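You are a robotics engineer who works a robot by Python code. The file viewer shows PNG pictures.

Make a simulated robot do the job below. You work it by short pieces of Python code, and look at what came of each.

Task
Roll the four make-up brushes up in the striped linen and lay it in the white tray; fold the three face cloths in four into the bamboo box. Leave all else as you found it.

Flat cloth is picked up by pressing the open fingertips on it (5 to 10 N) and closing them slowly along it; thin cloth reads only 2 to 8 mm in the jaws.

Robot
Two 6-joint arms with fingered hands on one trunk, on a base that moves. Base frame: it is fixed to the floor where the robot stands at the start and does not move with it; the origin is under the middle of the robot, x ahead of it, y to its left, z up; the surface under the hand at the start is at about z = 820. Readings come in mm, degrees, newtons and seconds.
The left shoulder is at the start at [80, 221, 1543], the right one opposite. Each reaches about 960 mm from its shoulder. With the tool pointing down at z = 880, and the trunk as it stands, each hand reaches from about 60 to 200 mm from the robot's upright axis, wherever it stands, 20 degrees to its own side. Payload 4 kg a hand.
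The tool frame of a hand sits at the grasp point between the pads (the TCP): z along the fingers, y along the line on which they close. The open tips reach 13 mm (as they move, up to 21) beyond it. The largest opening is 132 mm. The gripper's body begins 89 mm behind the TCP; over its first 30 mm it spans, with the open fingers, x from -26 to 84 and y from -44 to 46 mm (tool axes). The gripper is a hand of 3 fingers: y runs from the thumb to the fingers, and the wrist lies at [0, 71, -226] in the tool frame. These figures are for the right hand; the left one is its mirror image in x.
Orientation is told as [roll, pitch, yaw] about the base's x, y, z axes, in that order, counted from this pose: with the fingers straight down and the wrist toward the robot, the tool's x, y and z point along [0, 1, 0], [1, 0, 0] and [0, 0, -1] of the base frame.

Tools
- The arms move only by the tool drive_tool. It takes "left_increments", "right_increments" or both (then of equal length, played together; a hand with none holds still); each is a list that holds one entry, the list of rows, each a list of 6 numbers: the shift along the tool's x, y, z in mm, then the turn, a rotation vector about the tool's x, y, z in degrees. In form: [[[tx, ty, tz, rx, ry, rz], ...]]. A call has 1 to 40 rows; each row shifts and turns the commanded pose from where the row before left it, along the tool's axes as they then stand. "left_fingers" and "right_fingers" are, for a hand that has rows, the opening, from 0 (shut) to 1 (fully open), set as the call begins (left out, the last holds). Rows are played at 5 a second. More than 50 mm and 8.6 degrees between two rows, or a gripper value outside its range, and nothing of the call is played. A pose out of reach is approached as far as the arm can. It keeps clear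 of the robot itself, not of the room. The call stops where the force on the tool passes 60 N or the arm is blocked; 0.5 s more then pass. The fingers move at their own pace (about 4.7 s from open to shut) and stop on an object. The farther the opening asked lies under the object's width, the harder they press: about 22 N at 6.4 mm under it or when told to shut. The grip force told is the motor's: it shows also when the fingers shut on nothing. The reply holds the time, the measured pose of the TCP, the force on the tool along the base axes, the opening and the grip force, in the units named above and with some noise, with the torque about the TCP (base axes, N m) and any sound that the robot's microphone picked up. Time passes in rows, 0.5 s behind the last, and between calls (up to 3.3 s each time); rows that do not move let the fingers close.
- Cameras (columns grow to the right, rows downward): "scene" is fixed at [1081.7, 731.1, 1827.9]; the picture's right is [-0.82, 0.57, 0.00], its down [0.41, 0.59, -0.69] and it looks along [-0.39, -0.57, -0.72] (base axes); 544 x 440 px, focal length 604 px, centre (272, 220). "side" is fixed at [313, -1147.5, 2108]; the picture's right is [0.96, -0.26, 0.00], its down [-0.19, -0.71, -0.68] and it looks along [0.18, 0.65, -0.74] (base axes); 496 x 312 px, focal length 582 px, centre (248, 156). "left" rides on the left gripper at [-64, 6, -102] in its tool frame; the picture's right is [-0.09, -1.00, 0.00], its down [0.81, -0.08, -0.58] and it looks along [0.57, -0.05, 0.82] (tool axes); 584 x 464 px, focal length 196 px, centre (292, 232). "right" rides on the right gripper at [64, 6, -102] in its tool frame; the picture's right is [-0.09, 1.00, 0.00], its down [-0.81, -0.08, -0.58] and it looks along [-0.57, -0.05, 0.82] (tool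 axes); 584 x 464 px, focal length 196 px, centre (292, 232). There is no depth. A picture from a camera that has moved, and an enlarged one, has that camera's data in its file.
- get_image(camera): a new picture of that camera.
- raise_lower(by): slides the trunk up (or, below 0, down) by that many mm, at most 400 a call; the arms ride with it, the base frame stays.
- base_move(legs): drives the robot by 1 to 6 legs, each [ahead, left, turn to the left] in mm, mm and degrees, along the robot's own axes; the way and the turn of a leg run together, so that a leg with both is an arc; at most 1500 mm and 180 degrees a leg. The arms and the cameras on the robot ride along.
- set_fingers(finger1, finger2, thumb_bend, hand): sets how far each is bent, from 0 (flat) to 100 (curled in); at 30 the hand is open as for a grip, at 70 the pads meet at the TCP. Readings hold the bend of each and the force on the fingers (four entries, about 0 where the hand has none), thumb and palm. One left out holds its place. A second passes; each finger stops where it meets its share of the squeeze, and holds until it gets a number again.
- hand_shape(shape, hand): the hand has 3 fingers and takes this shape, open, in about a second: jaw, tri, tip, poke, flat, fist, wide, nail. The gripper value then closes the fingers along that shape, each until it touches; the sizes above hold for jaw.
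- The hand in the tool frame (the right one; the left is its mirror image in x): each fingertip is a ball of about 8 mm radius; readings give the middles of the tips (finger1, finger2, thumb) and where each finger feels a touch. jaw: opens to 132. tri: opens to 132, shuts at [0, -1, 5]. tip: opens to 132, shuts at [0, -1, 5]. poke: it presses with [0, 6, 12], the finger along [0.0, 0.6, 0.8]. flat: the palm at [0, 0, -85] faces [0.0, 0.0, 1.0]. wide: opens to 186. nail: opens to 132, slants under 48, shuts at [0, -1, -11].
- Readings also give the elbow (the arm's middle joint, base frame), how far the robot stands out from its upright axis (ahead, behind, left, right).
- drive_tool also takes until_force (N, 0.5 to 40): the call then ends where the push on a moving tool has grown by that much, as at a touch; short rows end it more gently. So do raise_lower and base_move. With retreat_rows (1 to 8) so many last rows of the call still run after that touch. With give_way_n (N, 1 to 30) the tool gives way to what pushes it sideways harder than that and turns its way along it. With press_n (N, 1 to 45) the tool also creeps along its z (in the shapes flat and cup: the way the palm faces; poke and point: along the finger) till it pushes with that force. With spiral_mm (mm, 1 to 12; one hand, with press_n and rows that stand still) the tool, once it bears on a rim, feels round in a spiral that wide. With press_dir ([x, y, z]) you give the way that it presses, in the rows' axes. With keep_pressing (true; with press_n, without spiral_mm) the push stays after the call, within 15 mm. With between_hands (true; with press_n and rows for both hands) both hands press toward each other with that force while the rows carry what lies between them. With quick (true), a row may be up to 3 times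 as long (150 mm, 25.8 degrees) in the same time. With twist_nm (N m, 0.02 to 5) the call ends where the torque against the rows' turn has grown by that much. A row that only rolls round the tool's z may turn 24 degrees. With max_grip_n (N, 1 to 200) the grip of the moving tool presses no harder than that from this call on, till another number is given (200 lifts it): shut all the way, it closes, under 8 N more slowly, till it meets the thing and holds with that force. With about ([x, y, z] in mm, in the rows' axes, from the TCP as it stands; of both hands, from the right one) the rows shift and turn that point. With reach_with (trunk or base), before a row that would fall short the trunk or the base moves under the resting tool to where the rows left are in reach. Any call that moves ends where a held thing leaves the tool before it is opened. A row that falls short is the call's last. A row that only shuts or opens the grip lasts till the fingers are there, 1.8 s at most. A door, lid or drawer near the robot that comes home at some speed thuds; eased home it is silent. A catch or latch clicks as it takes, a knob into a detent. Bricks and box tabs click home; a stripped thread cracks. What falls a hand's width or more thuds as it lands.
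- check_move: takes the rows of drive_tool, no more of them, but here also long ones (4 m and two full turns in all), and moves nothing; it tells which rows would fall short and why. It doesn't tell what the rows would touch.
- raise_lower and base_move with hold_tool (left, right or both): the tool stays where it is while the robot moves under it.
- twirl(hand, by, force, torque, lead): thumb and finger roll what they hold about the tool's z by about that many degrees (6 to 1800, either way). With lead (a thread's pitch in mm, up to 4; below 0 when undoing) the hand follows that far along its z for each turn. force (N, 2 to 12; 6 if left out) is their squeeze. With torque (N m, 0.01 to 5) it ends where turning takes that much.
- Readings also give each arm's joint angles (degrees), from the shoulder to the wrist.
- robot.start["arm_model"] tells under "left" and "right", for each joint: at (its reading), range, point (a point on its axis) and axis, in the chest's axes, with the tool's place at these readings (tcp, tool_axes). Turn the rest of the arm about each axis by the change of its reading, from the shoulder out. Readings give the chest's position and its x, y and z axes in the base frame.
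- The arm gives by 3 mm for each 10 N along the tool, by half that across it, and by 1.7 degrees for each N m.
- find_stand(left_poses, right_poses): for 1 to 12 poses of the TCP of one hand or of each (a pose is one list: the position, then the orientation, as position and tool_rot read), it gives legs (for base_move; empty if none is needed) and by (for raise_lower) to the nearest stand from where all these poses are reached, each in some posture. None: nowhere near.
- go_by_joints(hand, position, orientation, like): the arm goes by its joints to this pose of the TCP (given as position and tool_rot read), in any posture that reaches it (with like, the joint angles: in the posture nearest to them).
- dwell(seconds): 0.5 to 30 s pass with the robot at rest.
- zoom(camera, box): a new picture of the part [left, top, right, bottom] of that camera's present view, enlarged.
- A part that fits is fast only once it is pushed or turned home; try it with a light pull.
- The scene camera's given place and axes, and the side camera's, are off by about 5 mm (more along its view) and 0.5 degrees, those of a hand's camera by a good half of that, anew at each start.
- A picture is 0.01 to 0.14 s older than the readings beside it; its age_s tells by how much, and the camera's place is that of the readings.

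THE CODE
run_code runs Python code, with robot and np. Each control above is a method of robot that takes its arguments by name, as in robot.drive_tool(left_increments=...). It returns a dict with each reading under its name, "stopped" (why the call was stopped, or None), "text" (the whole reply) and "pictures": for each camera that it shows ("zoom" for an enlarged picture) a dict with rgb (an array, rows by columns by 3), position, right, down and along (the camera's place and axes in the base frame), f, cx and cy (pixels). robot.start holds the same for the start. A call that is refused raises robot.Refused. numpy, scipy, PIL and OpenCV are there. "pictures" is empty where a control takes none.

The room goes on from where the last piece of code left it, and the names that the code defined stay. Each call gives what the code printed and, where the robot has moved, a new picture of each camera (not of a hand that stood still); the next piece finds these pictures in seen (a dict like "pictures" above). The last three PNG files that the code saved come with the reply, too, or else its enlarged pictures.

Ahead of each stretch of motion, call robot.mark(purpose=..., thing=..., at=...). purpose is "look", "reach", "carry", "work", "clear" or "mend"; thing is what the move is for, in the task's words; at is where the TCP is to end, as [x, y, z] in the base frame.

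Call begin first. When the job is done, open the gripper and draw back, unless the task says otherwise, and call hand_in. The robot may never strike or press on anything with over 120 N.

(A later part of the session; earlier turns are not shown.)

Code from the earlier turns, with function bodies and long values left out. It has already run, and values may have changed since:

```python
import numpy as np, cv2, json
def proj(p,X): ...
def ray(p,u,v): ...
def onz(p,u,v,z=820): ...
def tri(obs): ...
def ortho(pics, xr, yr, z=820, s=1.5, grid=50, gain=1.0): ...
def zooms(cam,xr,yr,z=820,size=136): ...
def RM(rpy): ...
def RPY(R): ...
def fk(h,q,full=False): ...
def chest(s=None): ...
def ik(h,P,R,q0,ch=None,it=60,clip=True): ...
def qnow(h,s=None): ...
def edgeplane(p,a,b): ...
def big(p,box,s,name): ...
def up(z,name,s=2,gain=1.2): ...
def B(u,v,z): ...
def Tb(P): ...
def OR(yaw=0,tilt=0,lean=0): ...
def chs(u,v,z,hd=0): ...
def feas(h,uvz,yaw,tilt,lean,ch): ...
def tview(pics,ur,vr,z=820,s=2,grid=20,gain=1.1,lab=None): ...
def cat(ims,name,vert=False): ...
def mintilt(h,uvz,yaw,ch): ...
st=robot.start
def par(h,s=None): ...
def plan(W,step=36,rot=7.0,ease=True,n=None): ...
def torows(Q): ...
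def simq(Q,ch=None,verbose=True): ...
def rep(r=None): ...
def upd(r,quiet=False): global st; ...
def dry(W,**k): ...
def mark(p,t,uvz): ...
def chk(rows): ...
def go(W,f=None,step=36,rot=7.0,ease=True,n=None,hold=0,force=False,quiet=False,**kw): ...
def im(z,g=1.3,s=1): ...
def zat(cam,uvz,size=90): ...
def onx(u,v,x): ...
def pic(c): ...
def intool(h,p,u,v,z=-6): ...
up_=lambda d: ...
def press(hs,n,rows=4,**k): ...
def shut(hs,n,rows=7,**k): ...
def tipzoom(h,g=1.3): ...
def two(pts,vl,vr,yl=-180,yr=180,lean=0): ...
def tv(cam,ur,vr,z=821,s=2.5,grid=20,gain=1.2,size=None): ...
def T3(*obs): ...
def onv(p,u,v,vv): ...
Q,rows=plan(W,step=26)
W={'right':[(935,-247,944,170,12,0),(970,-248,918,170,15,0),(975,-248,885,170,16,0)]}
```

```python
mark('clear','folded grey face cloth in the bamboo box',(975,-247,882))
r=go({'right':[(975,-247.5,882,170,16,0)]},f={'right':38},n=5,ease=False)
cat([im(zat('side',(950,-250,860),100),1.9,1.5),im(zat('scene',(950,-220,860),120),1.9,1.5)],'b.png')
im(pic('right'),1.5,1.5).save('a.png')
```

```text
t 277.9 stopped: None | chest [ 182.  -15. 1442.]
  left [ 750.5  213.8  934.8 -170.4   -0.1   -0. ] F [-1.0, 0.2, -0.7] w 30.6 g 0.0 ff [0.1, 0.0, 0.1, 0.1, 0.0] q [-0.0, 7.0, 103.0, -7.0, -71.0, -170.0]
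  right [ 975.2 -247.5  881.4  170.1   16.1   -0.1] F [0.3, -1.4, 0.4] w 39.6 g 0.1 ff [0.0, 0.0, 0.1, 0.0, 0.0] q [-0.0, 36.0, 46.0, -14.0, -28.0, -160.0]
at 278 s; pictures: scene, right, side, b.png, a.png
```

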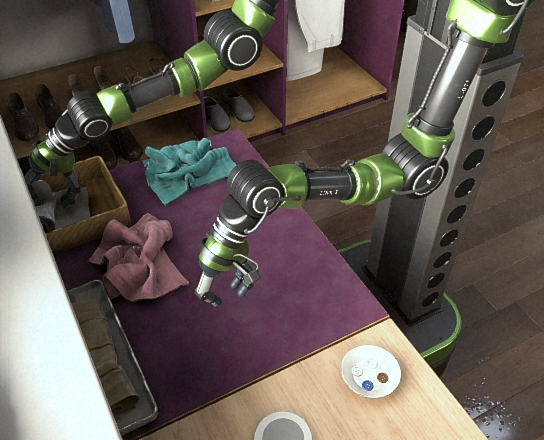

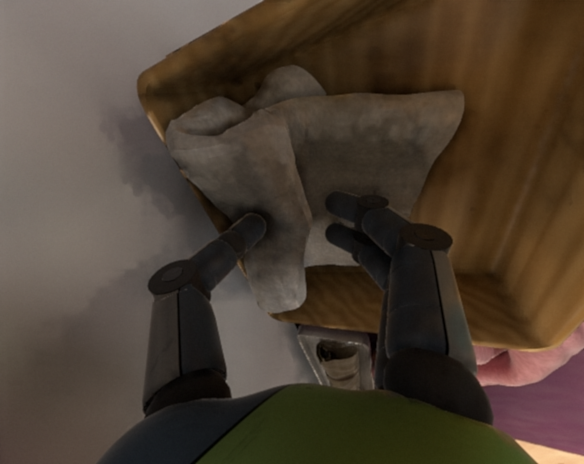

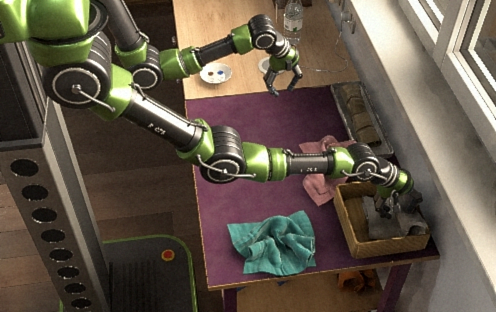

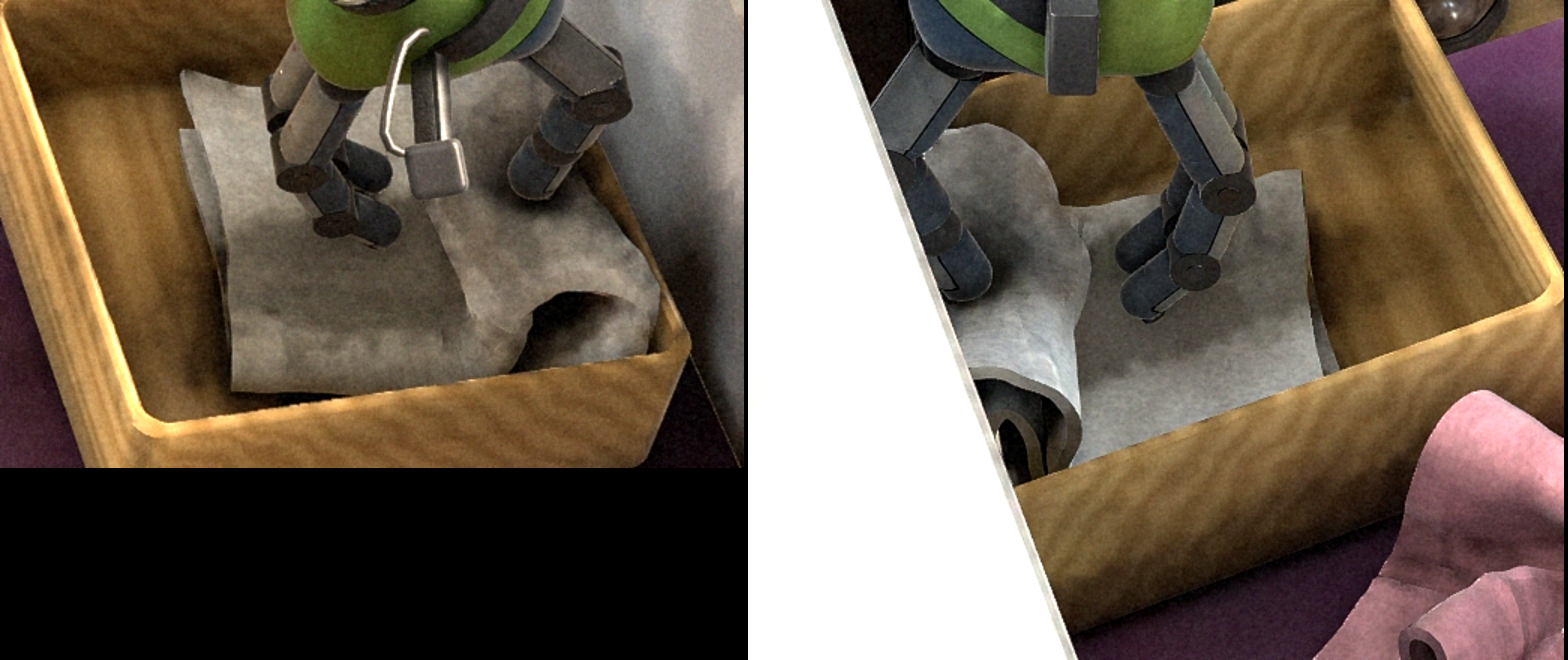

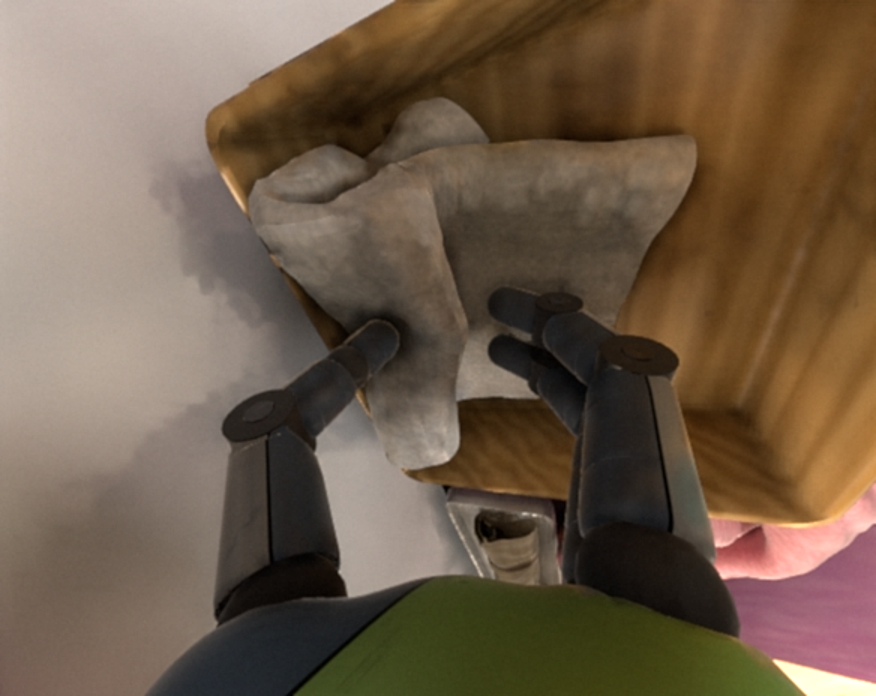

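```python
mark('work','folded grey face cloth: slide to the middle of the box',(932,-243,860))
r=go({'right':[(965,-245,862,170,16,0)]},step=9,until_force=3.5)
p=par('right')
r=go({'right':[(933,-243,p[2]-1,170,15,0)]},step=8,press_n=3)
cat([im(zat('side',(950,-250,860),100),1.9,1.5),im(zat('scene',(950,-220,860),120),1.9,1.5)],'b.png')
im(pic('right'),1.5,1.5).save('a.png')
```

```text
t 279.3 stopped: None | chest [ 181.  -15. 1442.]
  left [ 750.4  213.8  934.8 -170.4   -0.1   -0. ] F [-1.0, 0.1, -0.5] w 30.6 g 0.1 ff [0.0, 0.0, 0.0, 0.1, 0.1] q [-0.0, 8.0, 103.0, -7.0, -71.0, -170.0]
  right [ 964.4 -245.2  862.2  169.9   15.8    0.5] F [0.3, -0.8, 0.6] w 39.6 g 0.1 ff [0.0, 0.0, 0.0, 0.0, 0.1] q [-0.0, 35.0, 46.0, -14.0, -26.0, -159.0]
t 281.3 stopped: None | chest [ 181.  -15. 1442.]
  left [ 750.4  213.8  934.8 -170.4   -0.1   -0. ] F [-1.0, 0.2, -0.3] w 30.6 g 0.0 ff [0.0, 0.1, 0.0, 0.0, 0.0] q [-0.0, 8.0, 103.0, -7.0, -71.0, -170.0]
  right [ 935.2 -242.5  856.5  170.1   15.    -0.1] F [1.6, -1.2, 2.9] w 37.4 g 0.0 ff [0.0, 0.0, 0.0, 0.0, 0.1] q [-1.0, 29.0, 55.0, -14.0, -30.0, -160.0]
at 281 s; pictures: scene, right, side, b.png, a.png
```

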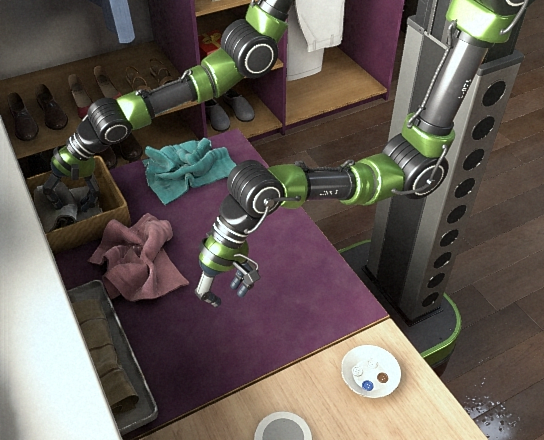

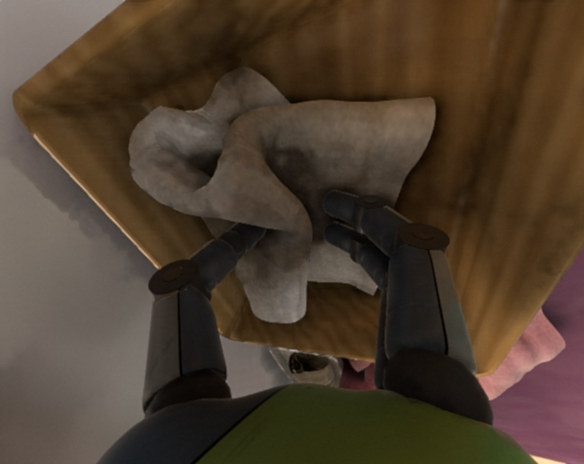

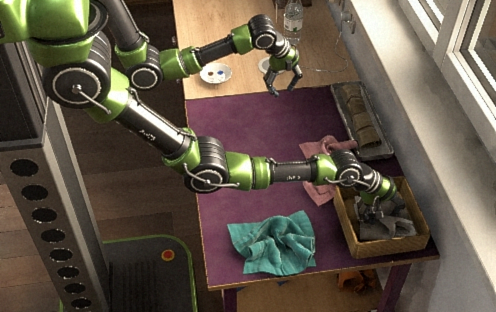

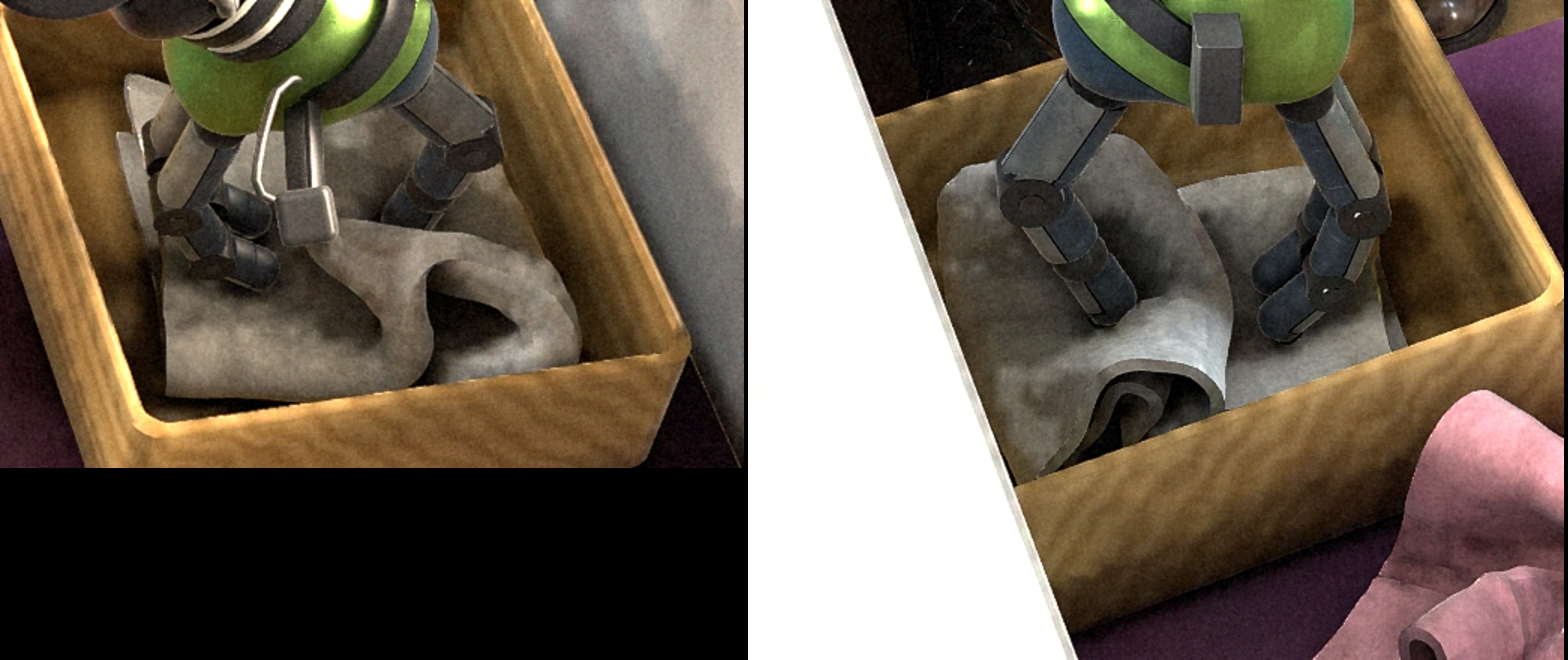

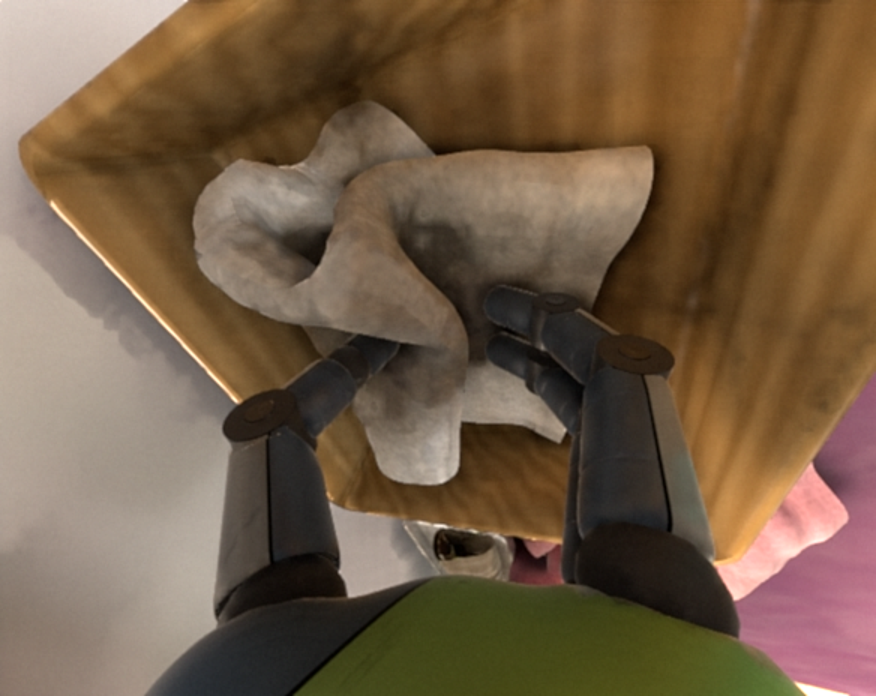

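```python
mark('work','folded grey face cloth: smooth the fold',(935,-243,857))
print(st['right_bend'],st['right_fingertips'])
upd(robot.set_fingers(thumb_bend=41,hand='right'))
print(st['right_bend'],st['right_fingertips'])
cat([im(zat('side',(950,-250,860),100),1.9,1.5),im(zat('scene',(950,-220,860),120),1.9,1.5)],'b.png')
im(pic('right'),1.5,1.5).save('a.png')
```

```text
[59.0, 59.0, 58.0] [[12.9, 26.5, 4.4], [-11.2, 26.2, 5.1], [-0.4, -28.3, 4.3]]
t 282.2 stopped: None | chest [ 181.  -15. 1442.]
  left [ 750.4  213.9  934.8 -170.4   -0.1   -0. ] F [-0.9, 0.3, -0.7] w 30.6 g 0.1 ff [0.0, 0.1, 0.1, 0.1, 0.1] q [-0.0, 8.0, 103.0, -7.0, -71.0, -170.0]
  right [ 934.9 -242.5  856.2  170.1   14.9   -0.1] F [1.5, -1.2, 2.8] w 68.8 g 0.1 ff [0.0, 0.0, 0.0, 0.0, 0.0] q [-1.0, 29.0, 55.0, -14.0, -30.0, -160.0]
[59.0, 59.0, 42.0] [[12.5, 26.2, 5.9], [-11.2, 26.2, 5.1], [-0.7, -56.8, 3.8]]
at 282 s; pictures: scene, right, side, b.png, a.png
```

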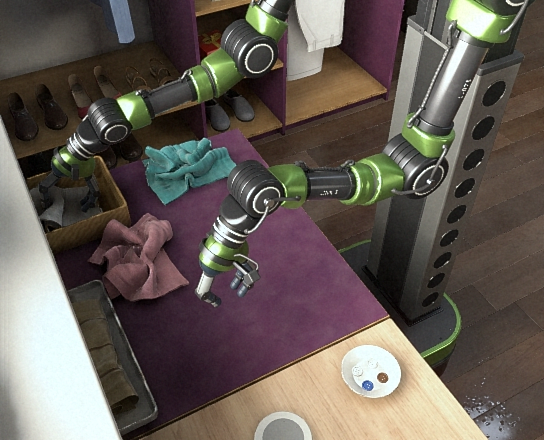

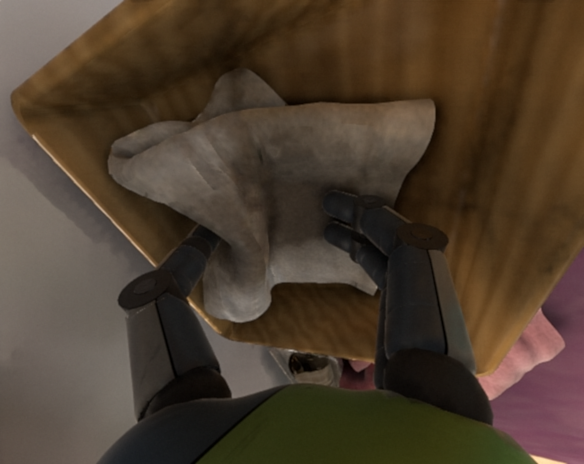

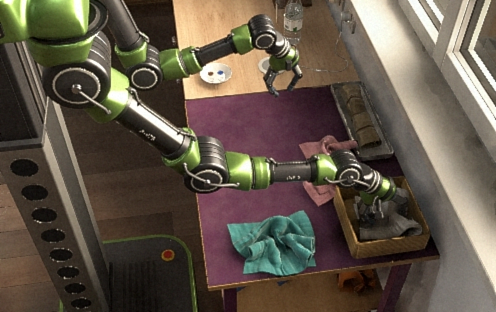

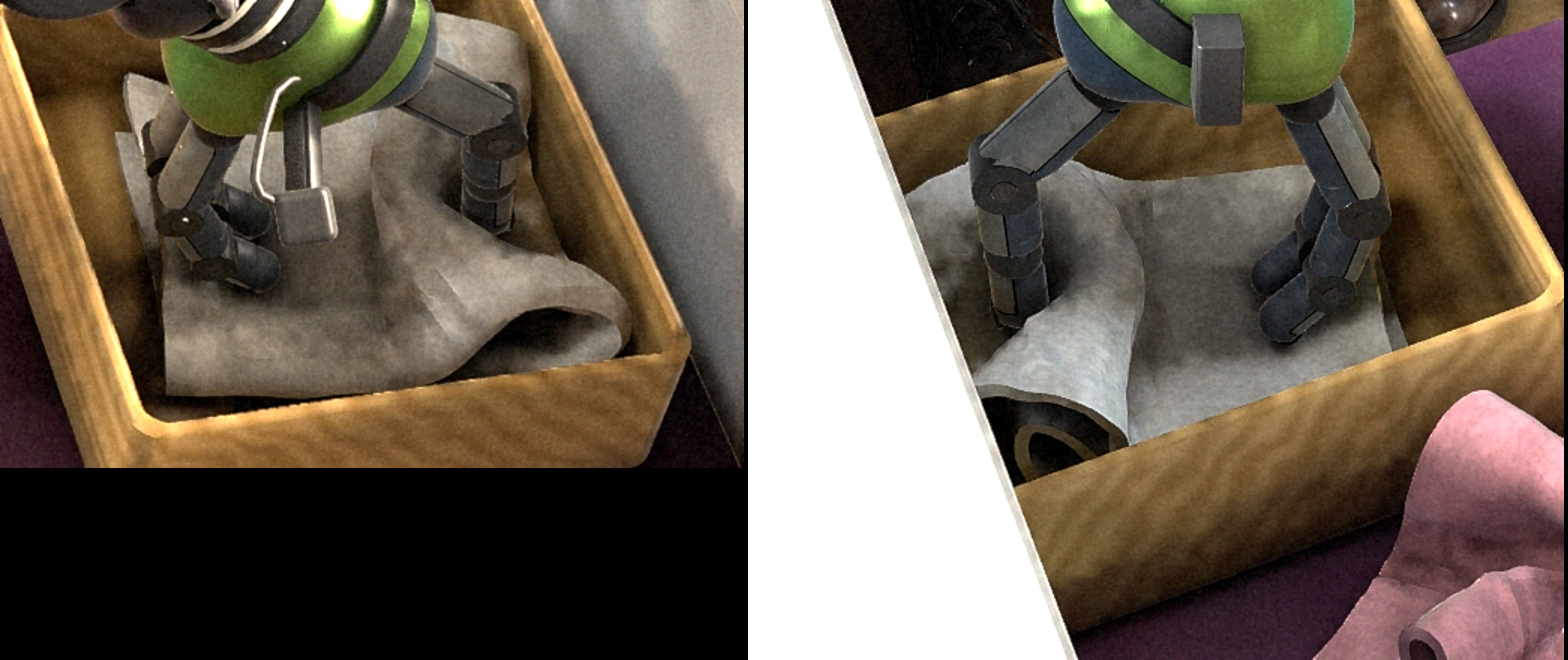

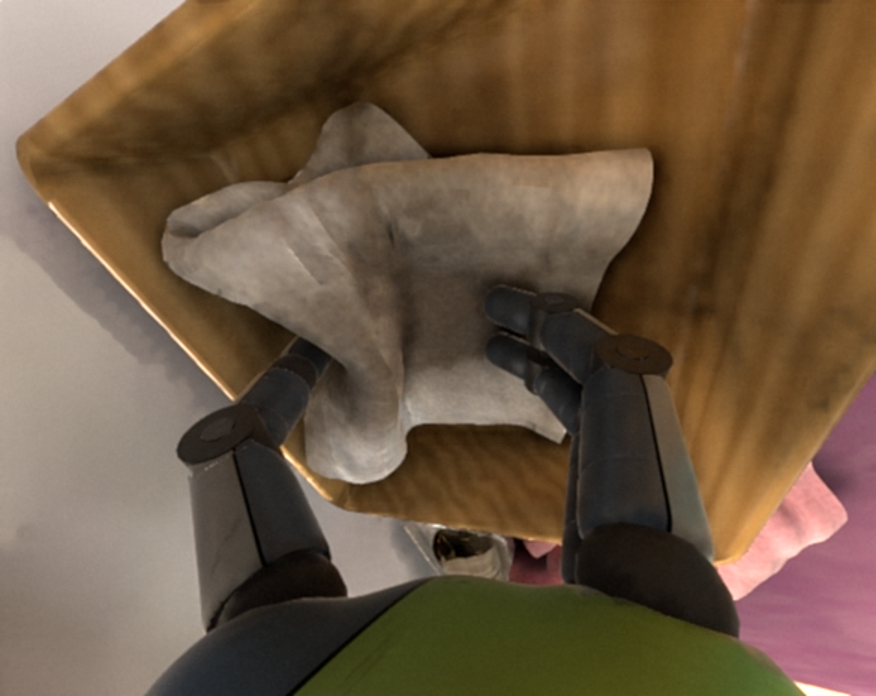

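```python
mark('clear','folded grey face cloth in the bamboo box',(885,-205,950))
W={'right':[(937,-243,885,170,14,0),(930,-238,928,171,10,0),(885,-205,950,174,5,0)],
   'left':[(755,200,933,-171,0,0),(765,170,928,-173,0,0),(780,130,920,-175,0,0)]}
r=go(W,step=24)
cat([im(zat('side',(930,-240,850),100),1.8,1.5),im(zat('scene',(930,-230,850),120),1.8,1.5)],'b.png')
cat([im(pic('right'),1.5,1.4),tv('right',(820,1040),(-350,-130),z=835,s=3,gain=1.8)],'a.png')
```

```text
t 283.3 stopped: stopped in row 4 (right hand): the held thing left the tool; the commanded pose is now the measured one | chest [ 182.  -15. 1442.]
  left [ 762.6  178.6  929.4 -172.    -0.2    0.1] F [-0.8, 0.3, 0.0] w 30.6 g 0.1 ff [0.0, 0.1, 0.1, 0.0, 0.0] q [-5.0, 9.0, 100.0, -9.0, -70.0, -167.0]
  right [ 932.3 -239.6  917.4  170.6   11.3   -0.1] F [-0.1, -1.4, 0.7] w 69.1 g 0.1 ff [0.0, 0.0, 0.0, 0.0, 0.0] q [-1.0, 29.0, 66.0, -10.0, -44.0, -165.0]
at 283 s; pictures: scene, right, left, side, b.png, a.png
```

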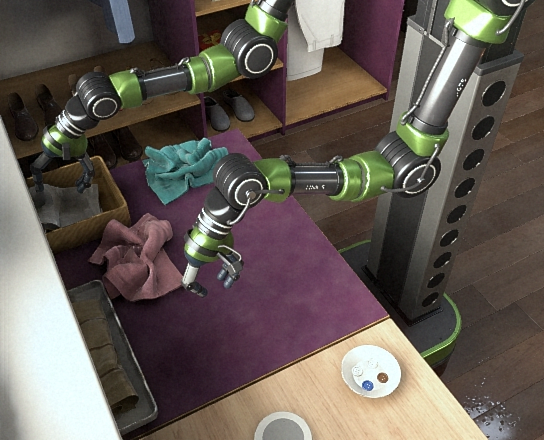

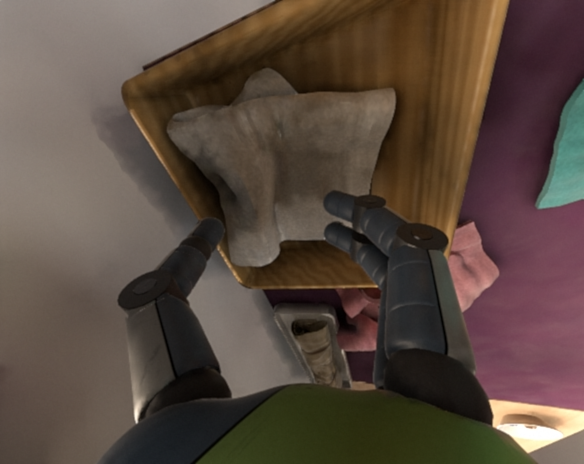

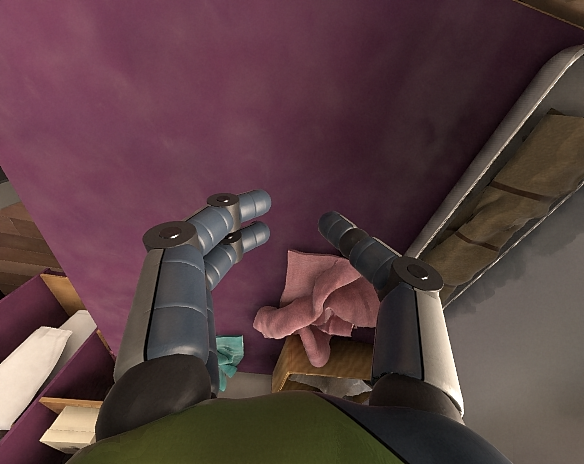

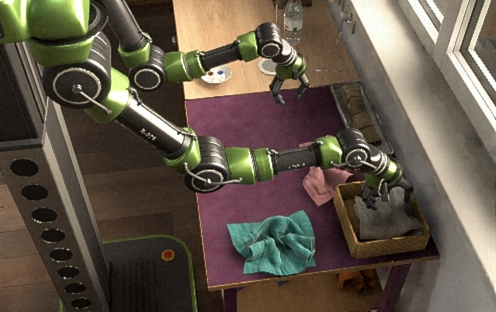

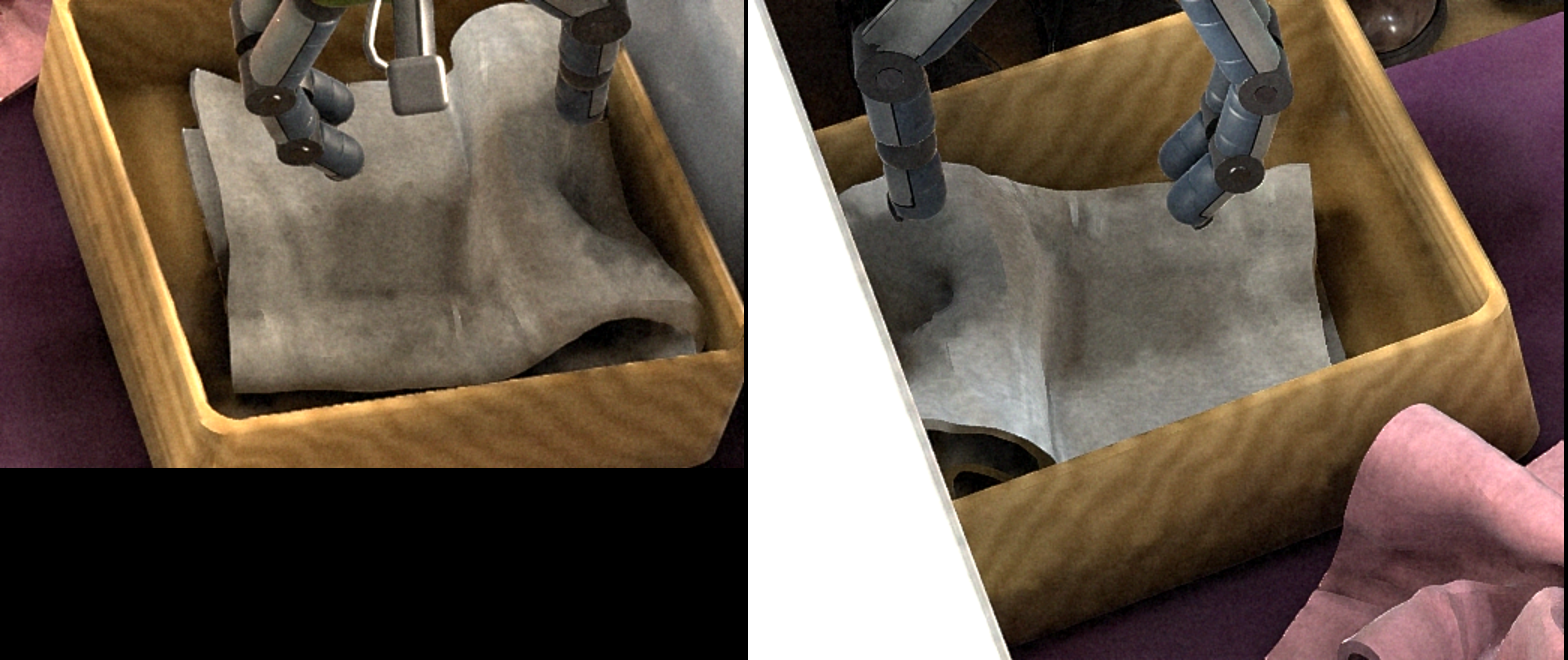

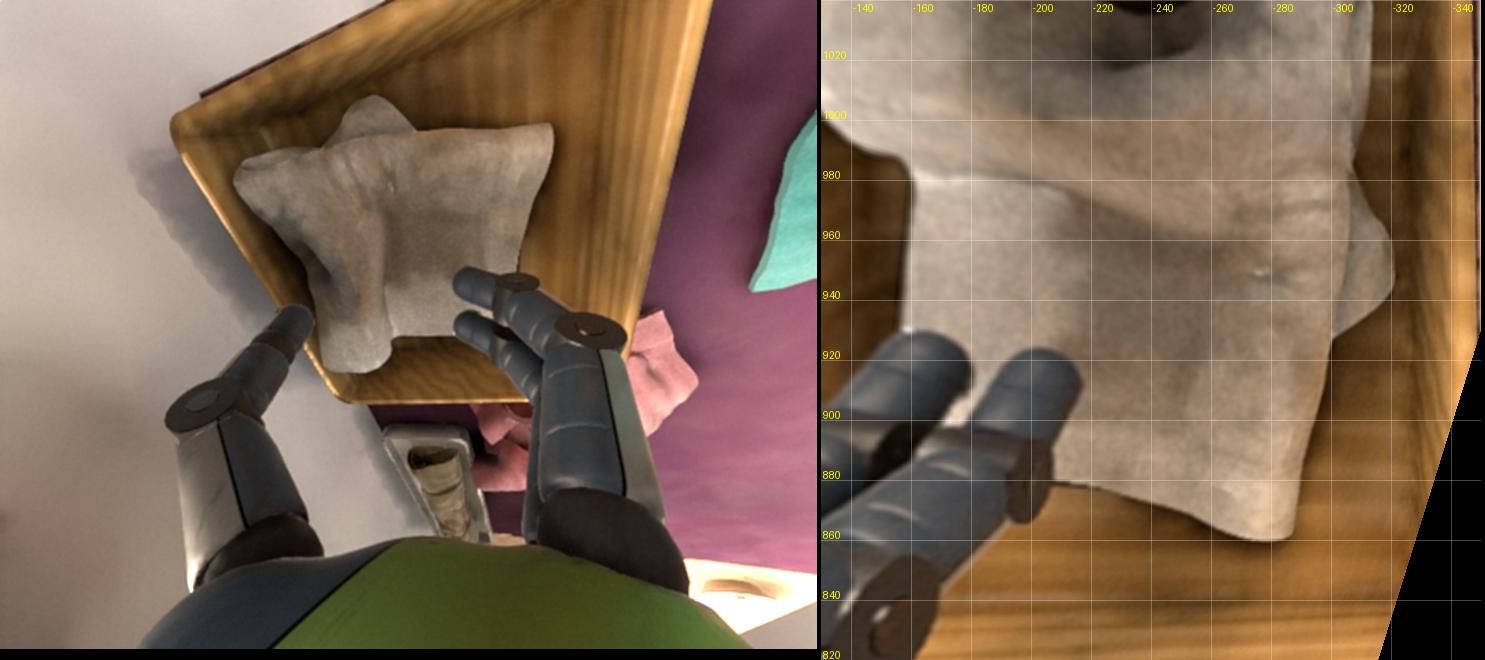

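```python
cat([im(robot.zoom(camera='right',box=[200,50,320,145])['pictures']['zoom'],2.2,1.3),im(robot.zoom(camera='right',box=[300,60,420,155])['pictures']['zoom'],2.2,1.3)],'a.png')
cat([im(zat('side',(880,-260,840),50),2.4,1.5),im(zat('scene',(880,-250,840),70),2.4,1.5)],'b.png')
cat([im(zat('left',(920,-240,860),100),2.4,1.3)],'c.png')
```

```text
at 283 s; pictures: a.png, b.png, c.png
```

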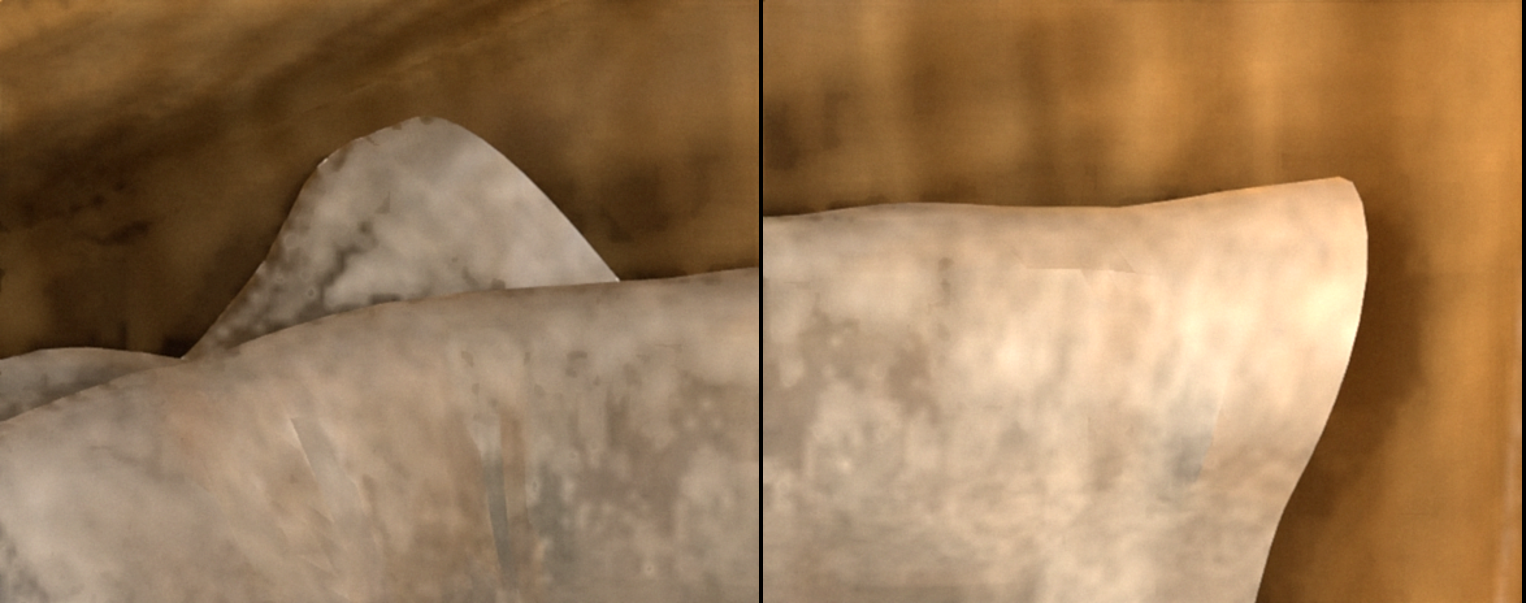

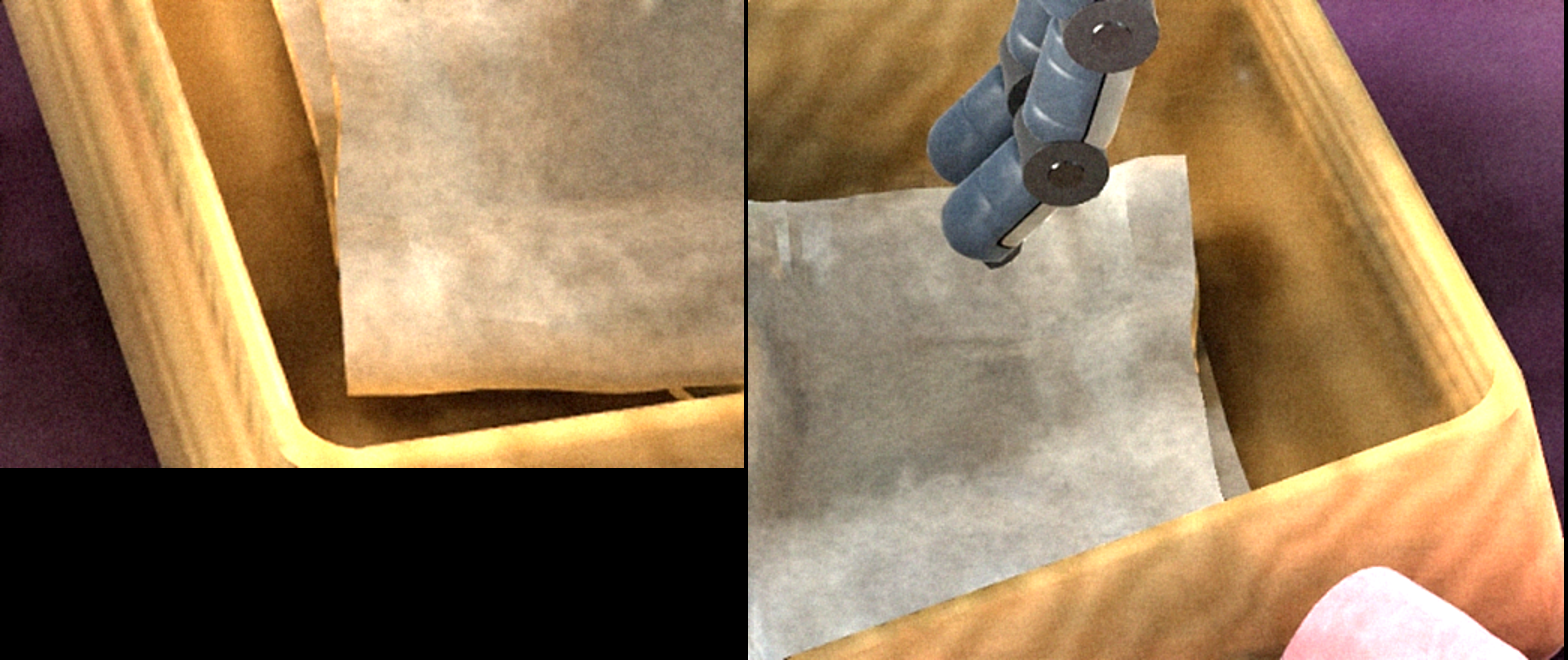

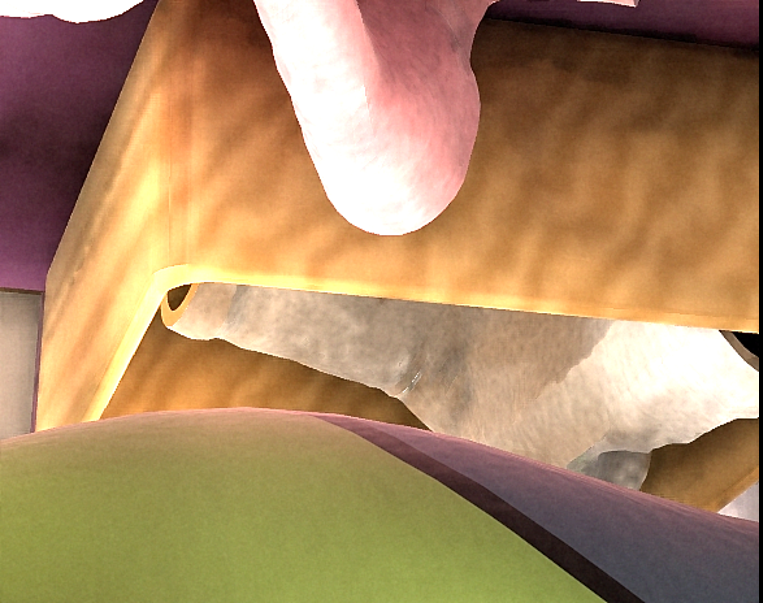

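```python
zd=zat('side',(930,-240,850),100);zs=zat('scene',(930,-230,850),120)
for nm,a,b in [('dent',(580,190),(945,290)),('mark',(457,322),(1077,212)),('end R',(235,390),(1308,166))]:
    X,e=tri([(zd,a[0]/1.5,a[1]/1.5),(zs,(b[0]-748)/1.5,b[1]/1.5)]);print(nm,Tb(X).round(0),np.round(e,1))
pr=pic('right');print(Tb(pr['position']).round(0))
cat([im(robot.zoom(camera='right',box=[150,60,410,267])['pictures']['zoom'],2.1,1.5),im(zat('side',(975,-240,855),66),2.3,1.4)],'a.png')
```

```text
dent [ 992. -252.  880.] [3.9 3.9]
mark [ 941. -288.  862.] [1.5 1.5]
end R [ 862. -293.  845.] [1.2 1.2]
[ 896. -301. 1014.]
at 283 s; pictures: a.png
```

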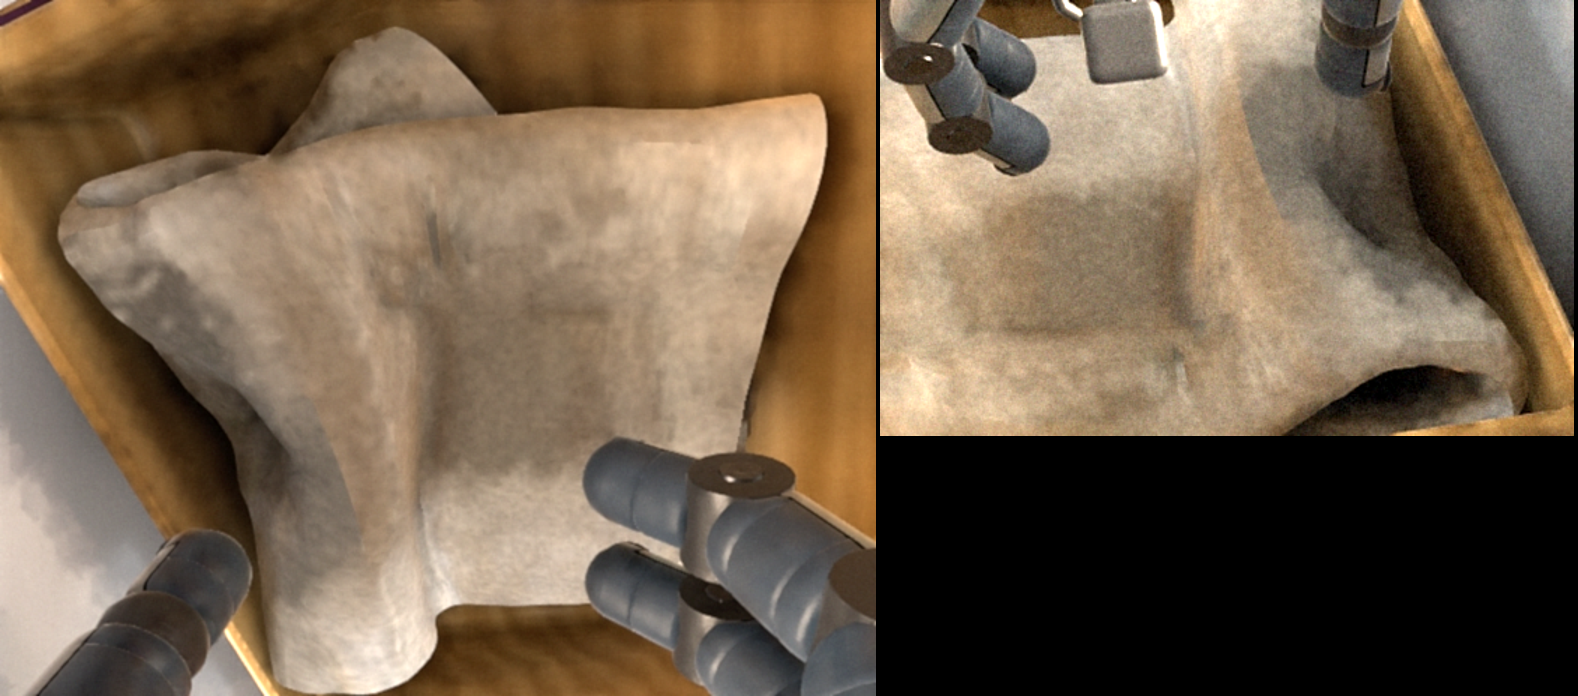

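```python
mark('mend','folded grey face cloth: take the fold again',(943,-238,864))
upd(robot.set_fingers(finger1=69,finger2=69,thumb_bend=35,hand='right'))
print(st['right_bend'],st['right_fingertips'])
r=go({'right':[(943,-238,898,171,4,0),(944,-238,865,171,3,0)]},step=10,until_force=3.5)
cat([im(zat('side',(950,-250,860),100),1.9,1.5),im(zat('scene',(950,-220,860),120),1.9,1.5)],'b.png')
im(pic('right'),1.5,1.5).save('a.png')
```

```text
t 284.3 stopped: None | chest [ 181.  -15. 1442.]
  left [ 762.4  178.6  929.4 -172.    -0.2   -0. ] F [-1.0, 0.3, -0.1] w 30.6 g 0.0 ff [0.1, 0.0, 0.1, 0.0, 0.0] q [-5.0, 9.0, 100.0, -9.0, -70.0, -167.0]
  right [ 932.3 -239.4  917.7  170.6   11.3   -0.1] F [0.4, -1.2, 0.3] w 62.3 g 0.0 ff [0.0, 0.0, 0.0, 0.1, 0.1] q [-1.0, 29.0, 66.0, -10.0, -45.0, -165.0]
[69.0, 69.0, 36.0] [[11.8, 10.0, 6.9], [-11.9, 9.8, 4.8], [0.4, -66.9, 4.4]]
t 287.1 stopped: None | chest [ 182.  -15. 1442.]
  left [ 762.4  178.5  929.4 -172.    -0.2   -0. ] F [-0.9, 0.3, 0.0] w 30.6 g 0.0 ff [0.0, 0.0, 0.0, 0.1, 0.1] q [-5.0, 9.0, 100.0, -9.0, -70.0, -167.0]
  right [ 943.9 -238.3  864.3  170.9    3.    -0.1] F [0.3, 0.3, 0.3] w 61.9 g 0.0 ff [0.0, 0.1, 0.1, 0.1, 0.1] q [-1.0, 40.0, 40.0, -10.0, -38.0, -164.0]
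at 287 s; pictures: scene, right, side, b.png, a.png
```

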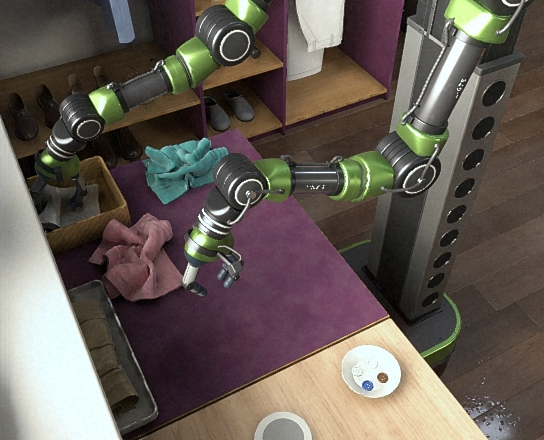

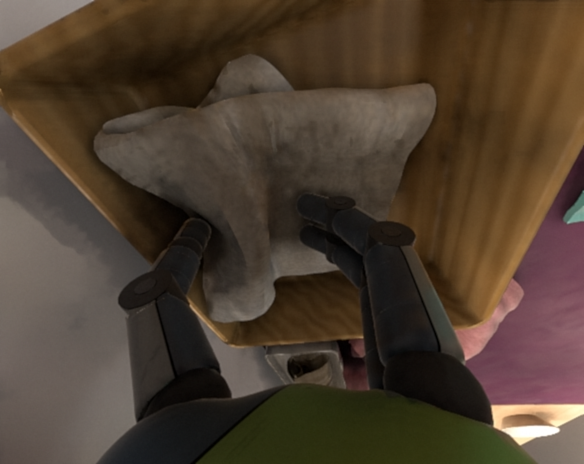

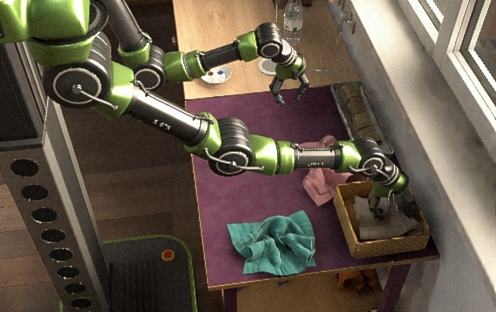

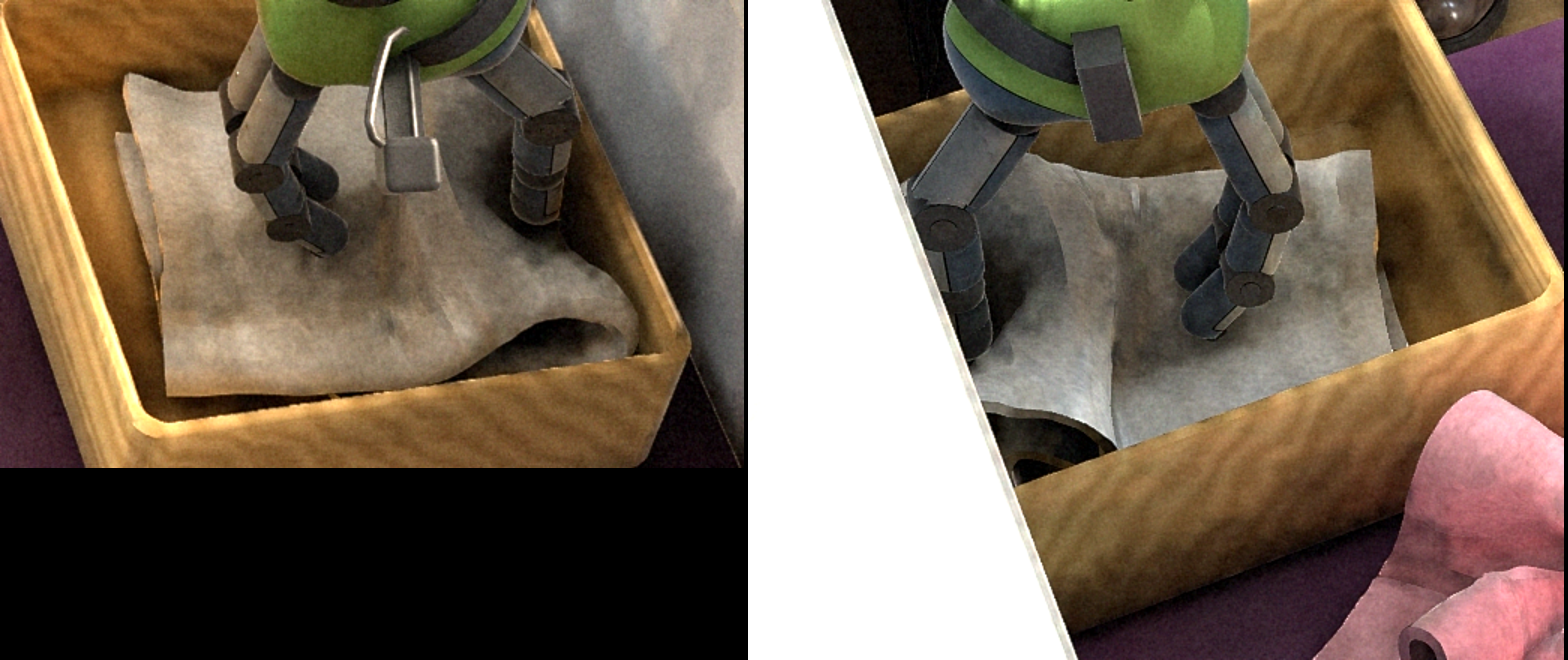

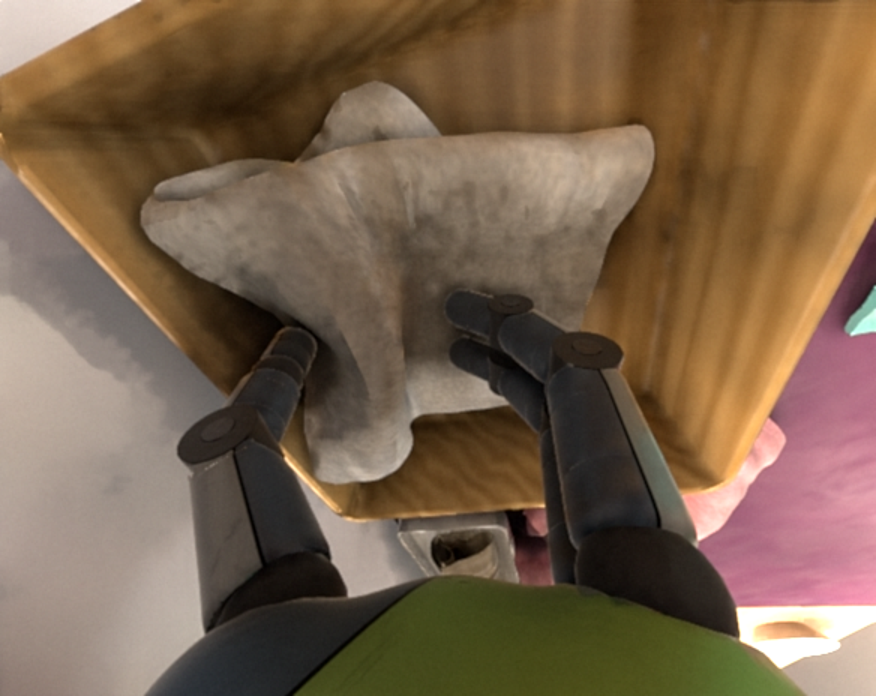

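```python
upd(robot.set_fingers(finger1=80,finger2=80,thumb_bend=50,hand='right'))
print(st['right_bend'],st['right_fingertips'])
cat([im(zat('side',(950,-250,860),100),1.9,1.5),im(zat('scene',(950,-220,860),120),1.9,1.5)],'b.png')
im(pic('right'),1.5,1.5).save('a.png')
```

```text
t 287.9 stopped: None | chest [ 182.  -15. 1442.]
  left [ 762.4  178.6  929.4 -172.    -0.2   -0. ] F [-0.8, 0.2, 0.0] w 30.6 g 0.1 ff [0.0, 0.0, 0.0, 0.0, 0.1] q [-5.0, 9.0, 100.0, -9.0, -70.0, -167.0]
  right [ 944.1 -238.2  864.5  170.9    3.1    0. ] F [0.2, 0.7, 0.5] w 24.5 g 0.1 ff [0.0, 0.0, 0.0, 0.1, 0.0] q [-1.0, 40.0, 40.0, -10.0, -38.0, -164.0]
[79.0, 79.0, 50.0] [[11.5, -7.7, -6.4], [-11.7, -6.1, -6.7], [0.1, -43.1, 3.4]]
at 288 s; pictures: scene, right, side, b.png, a.png
```

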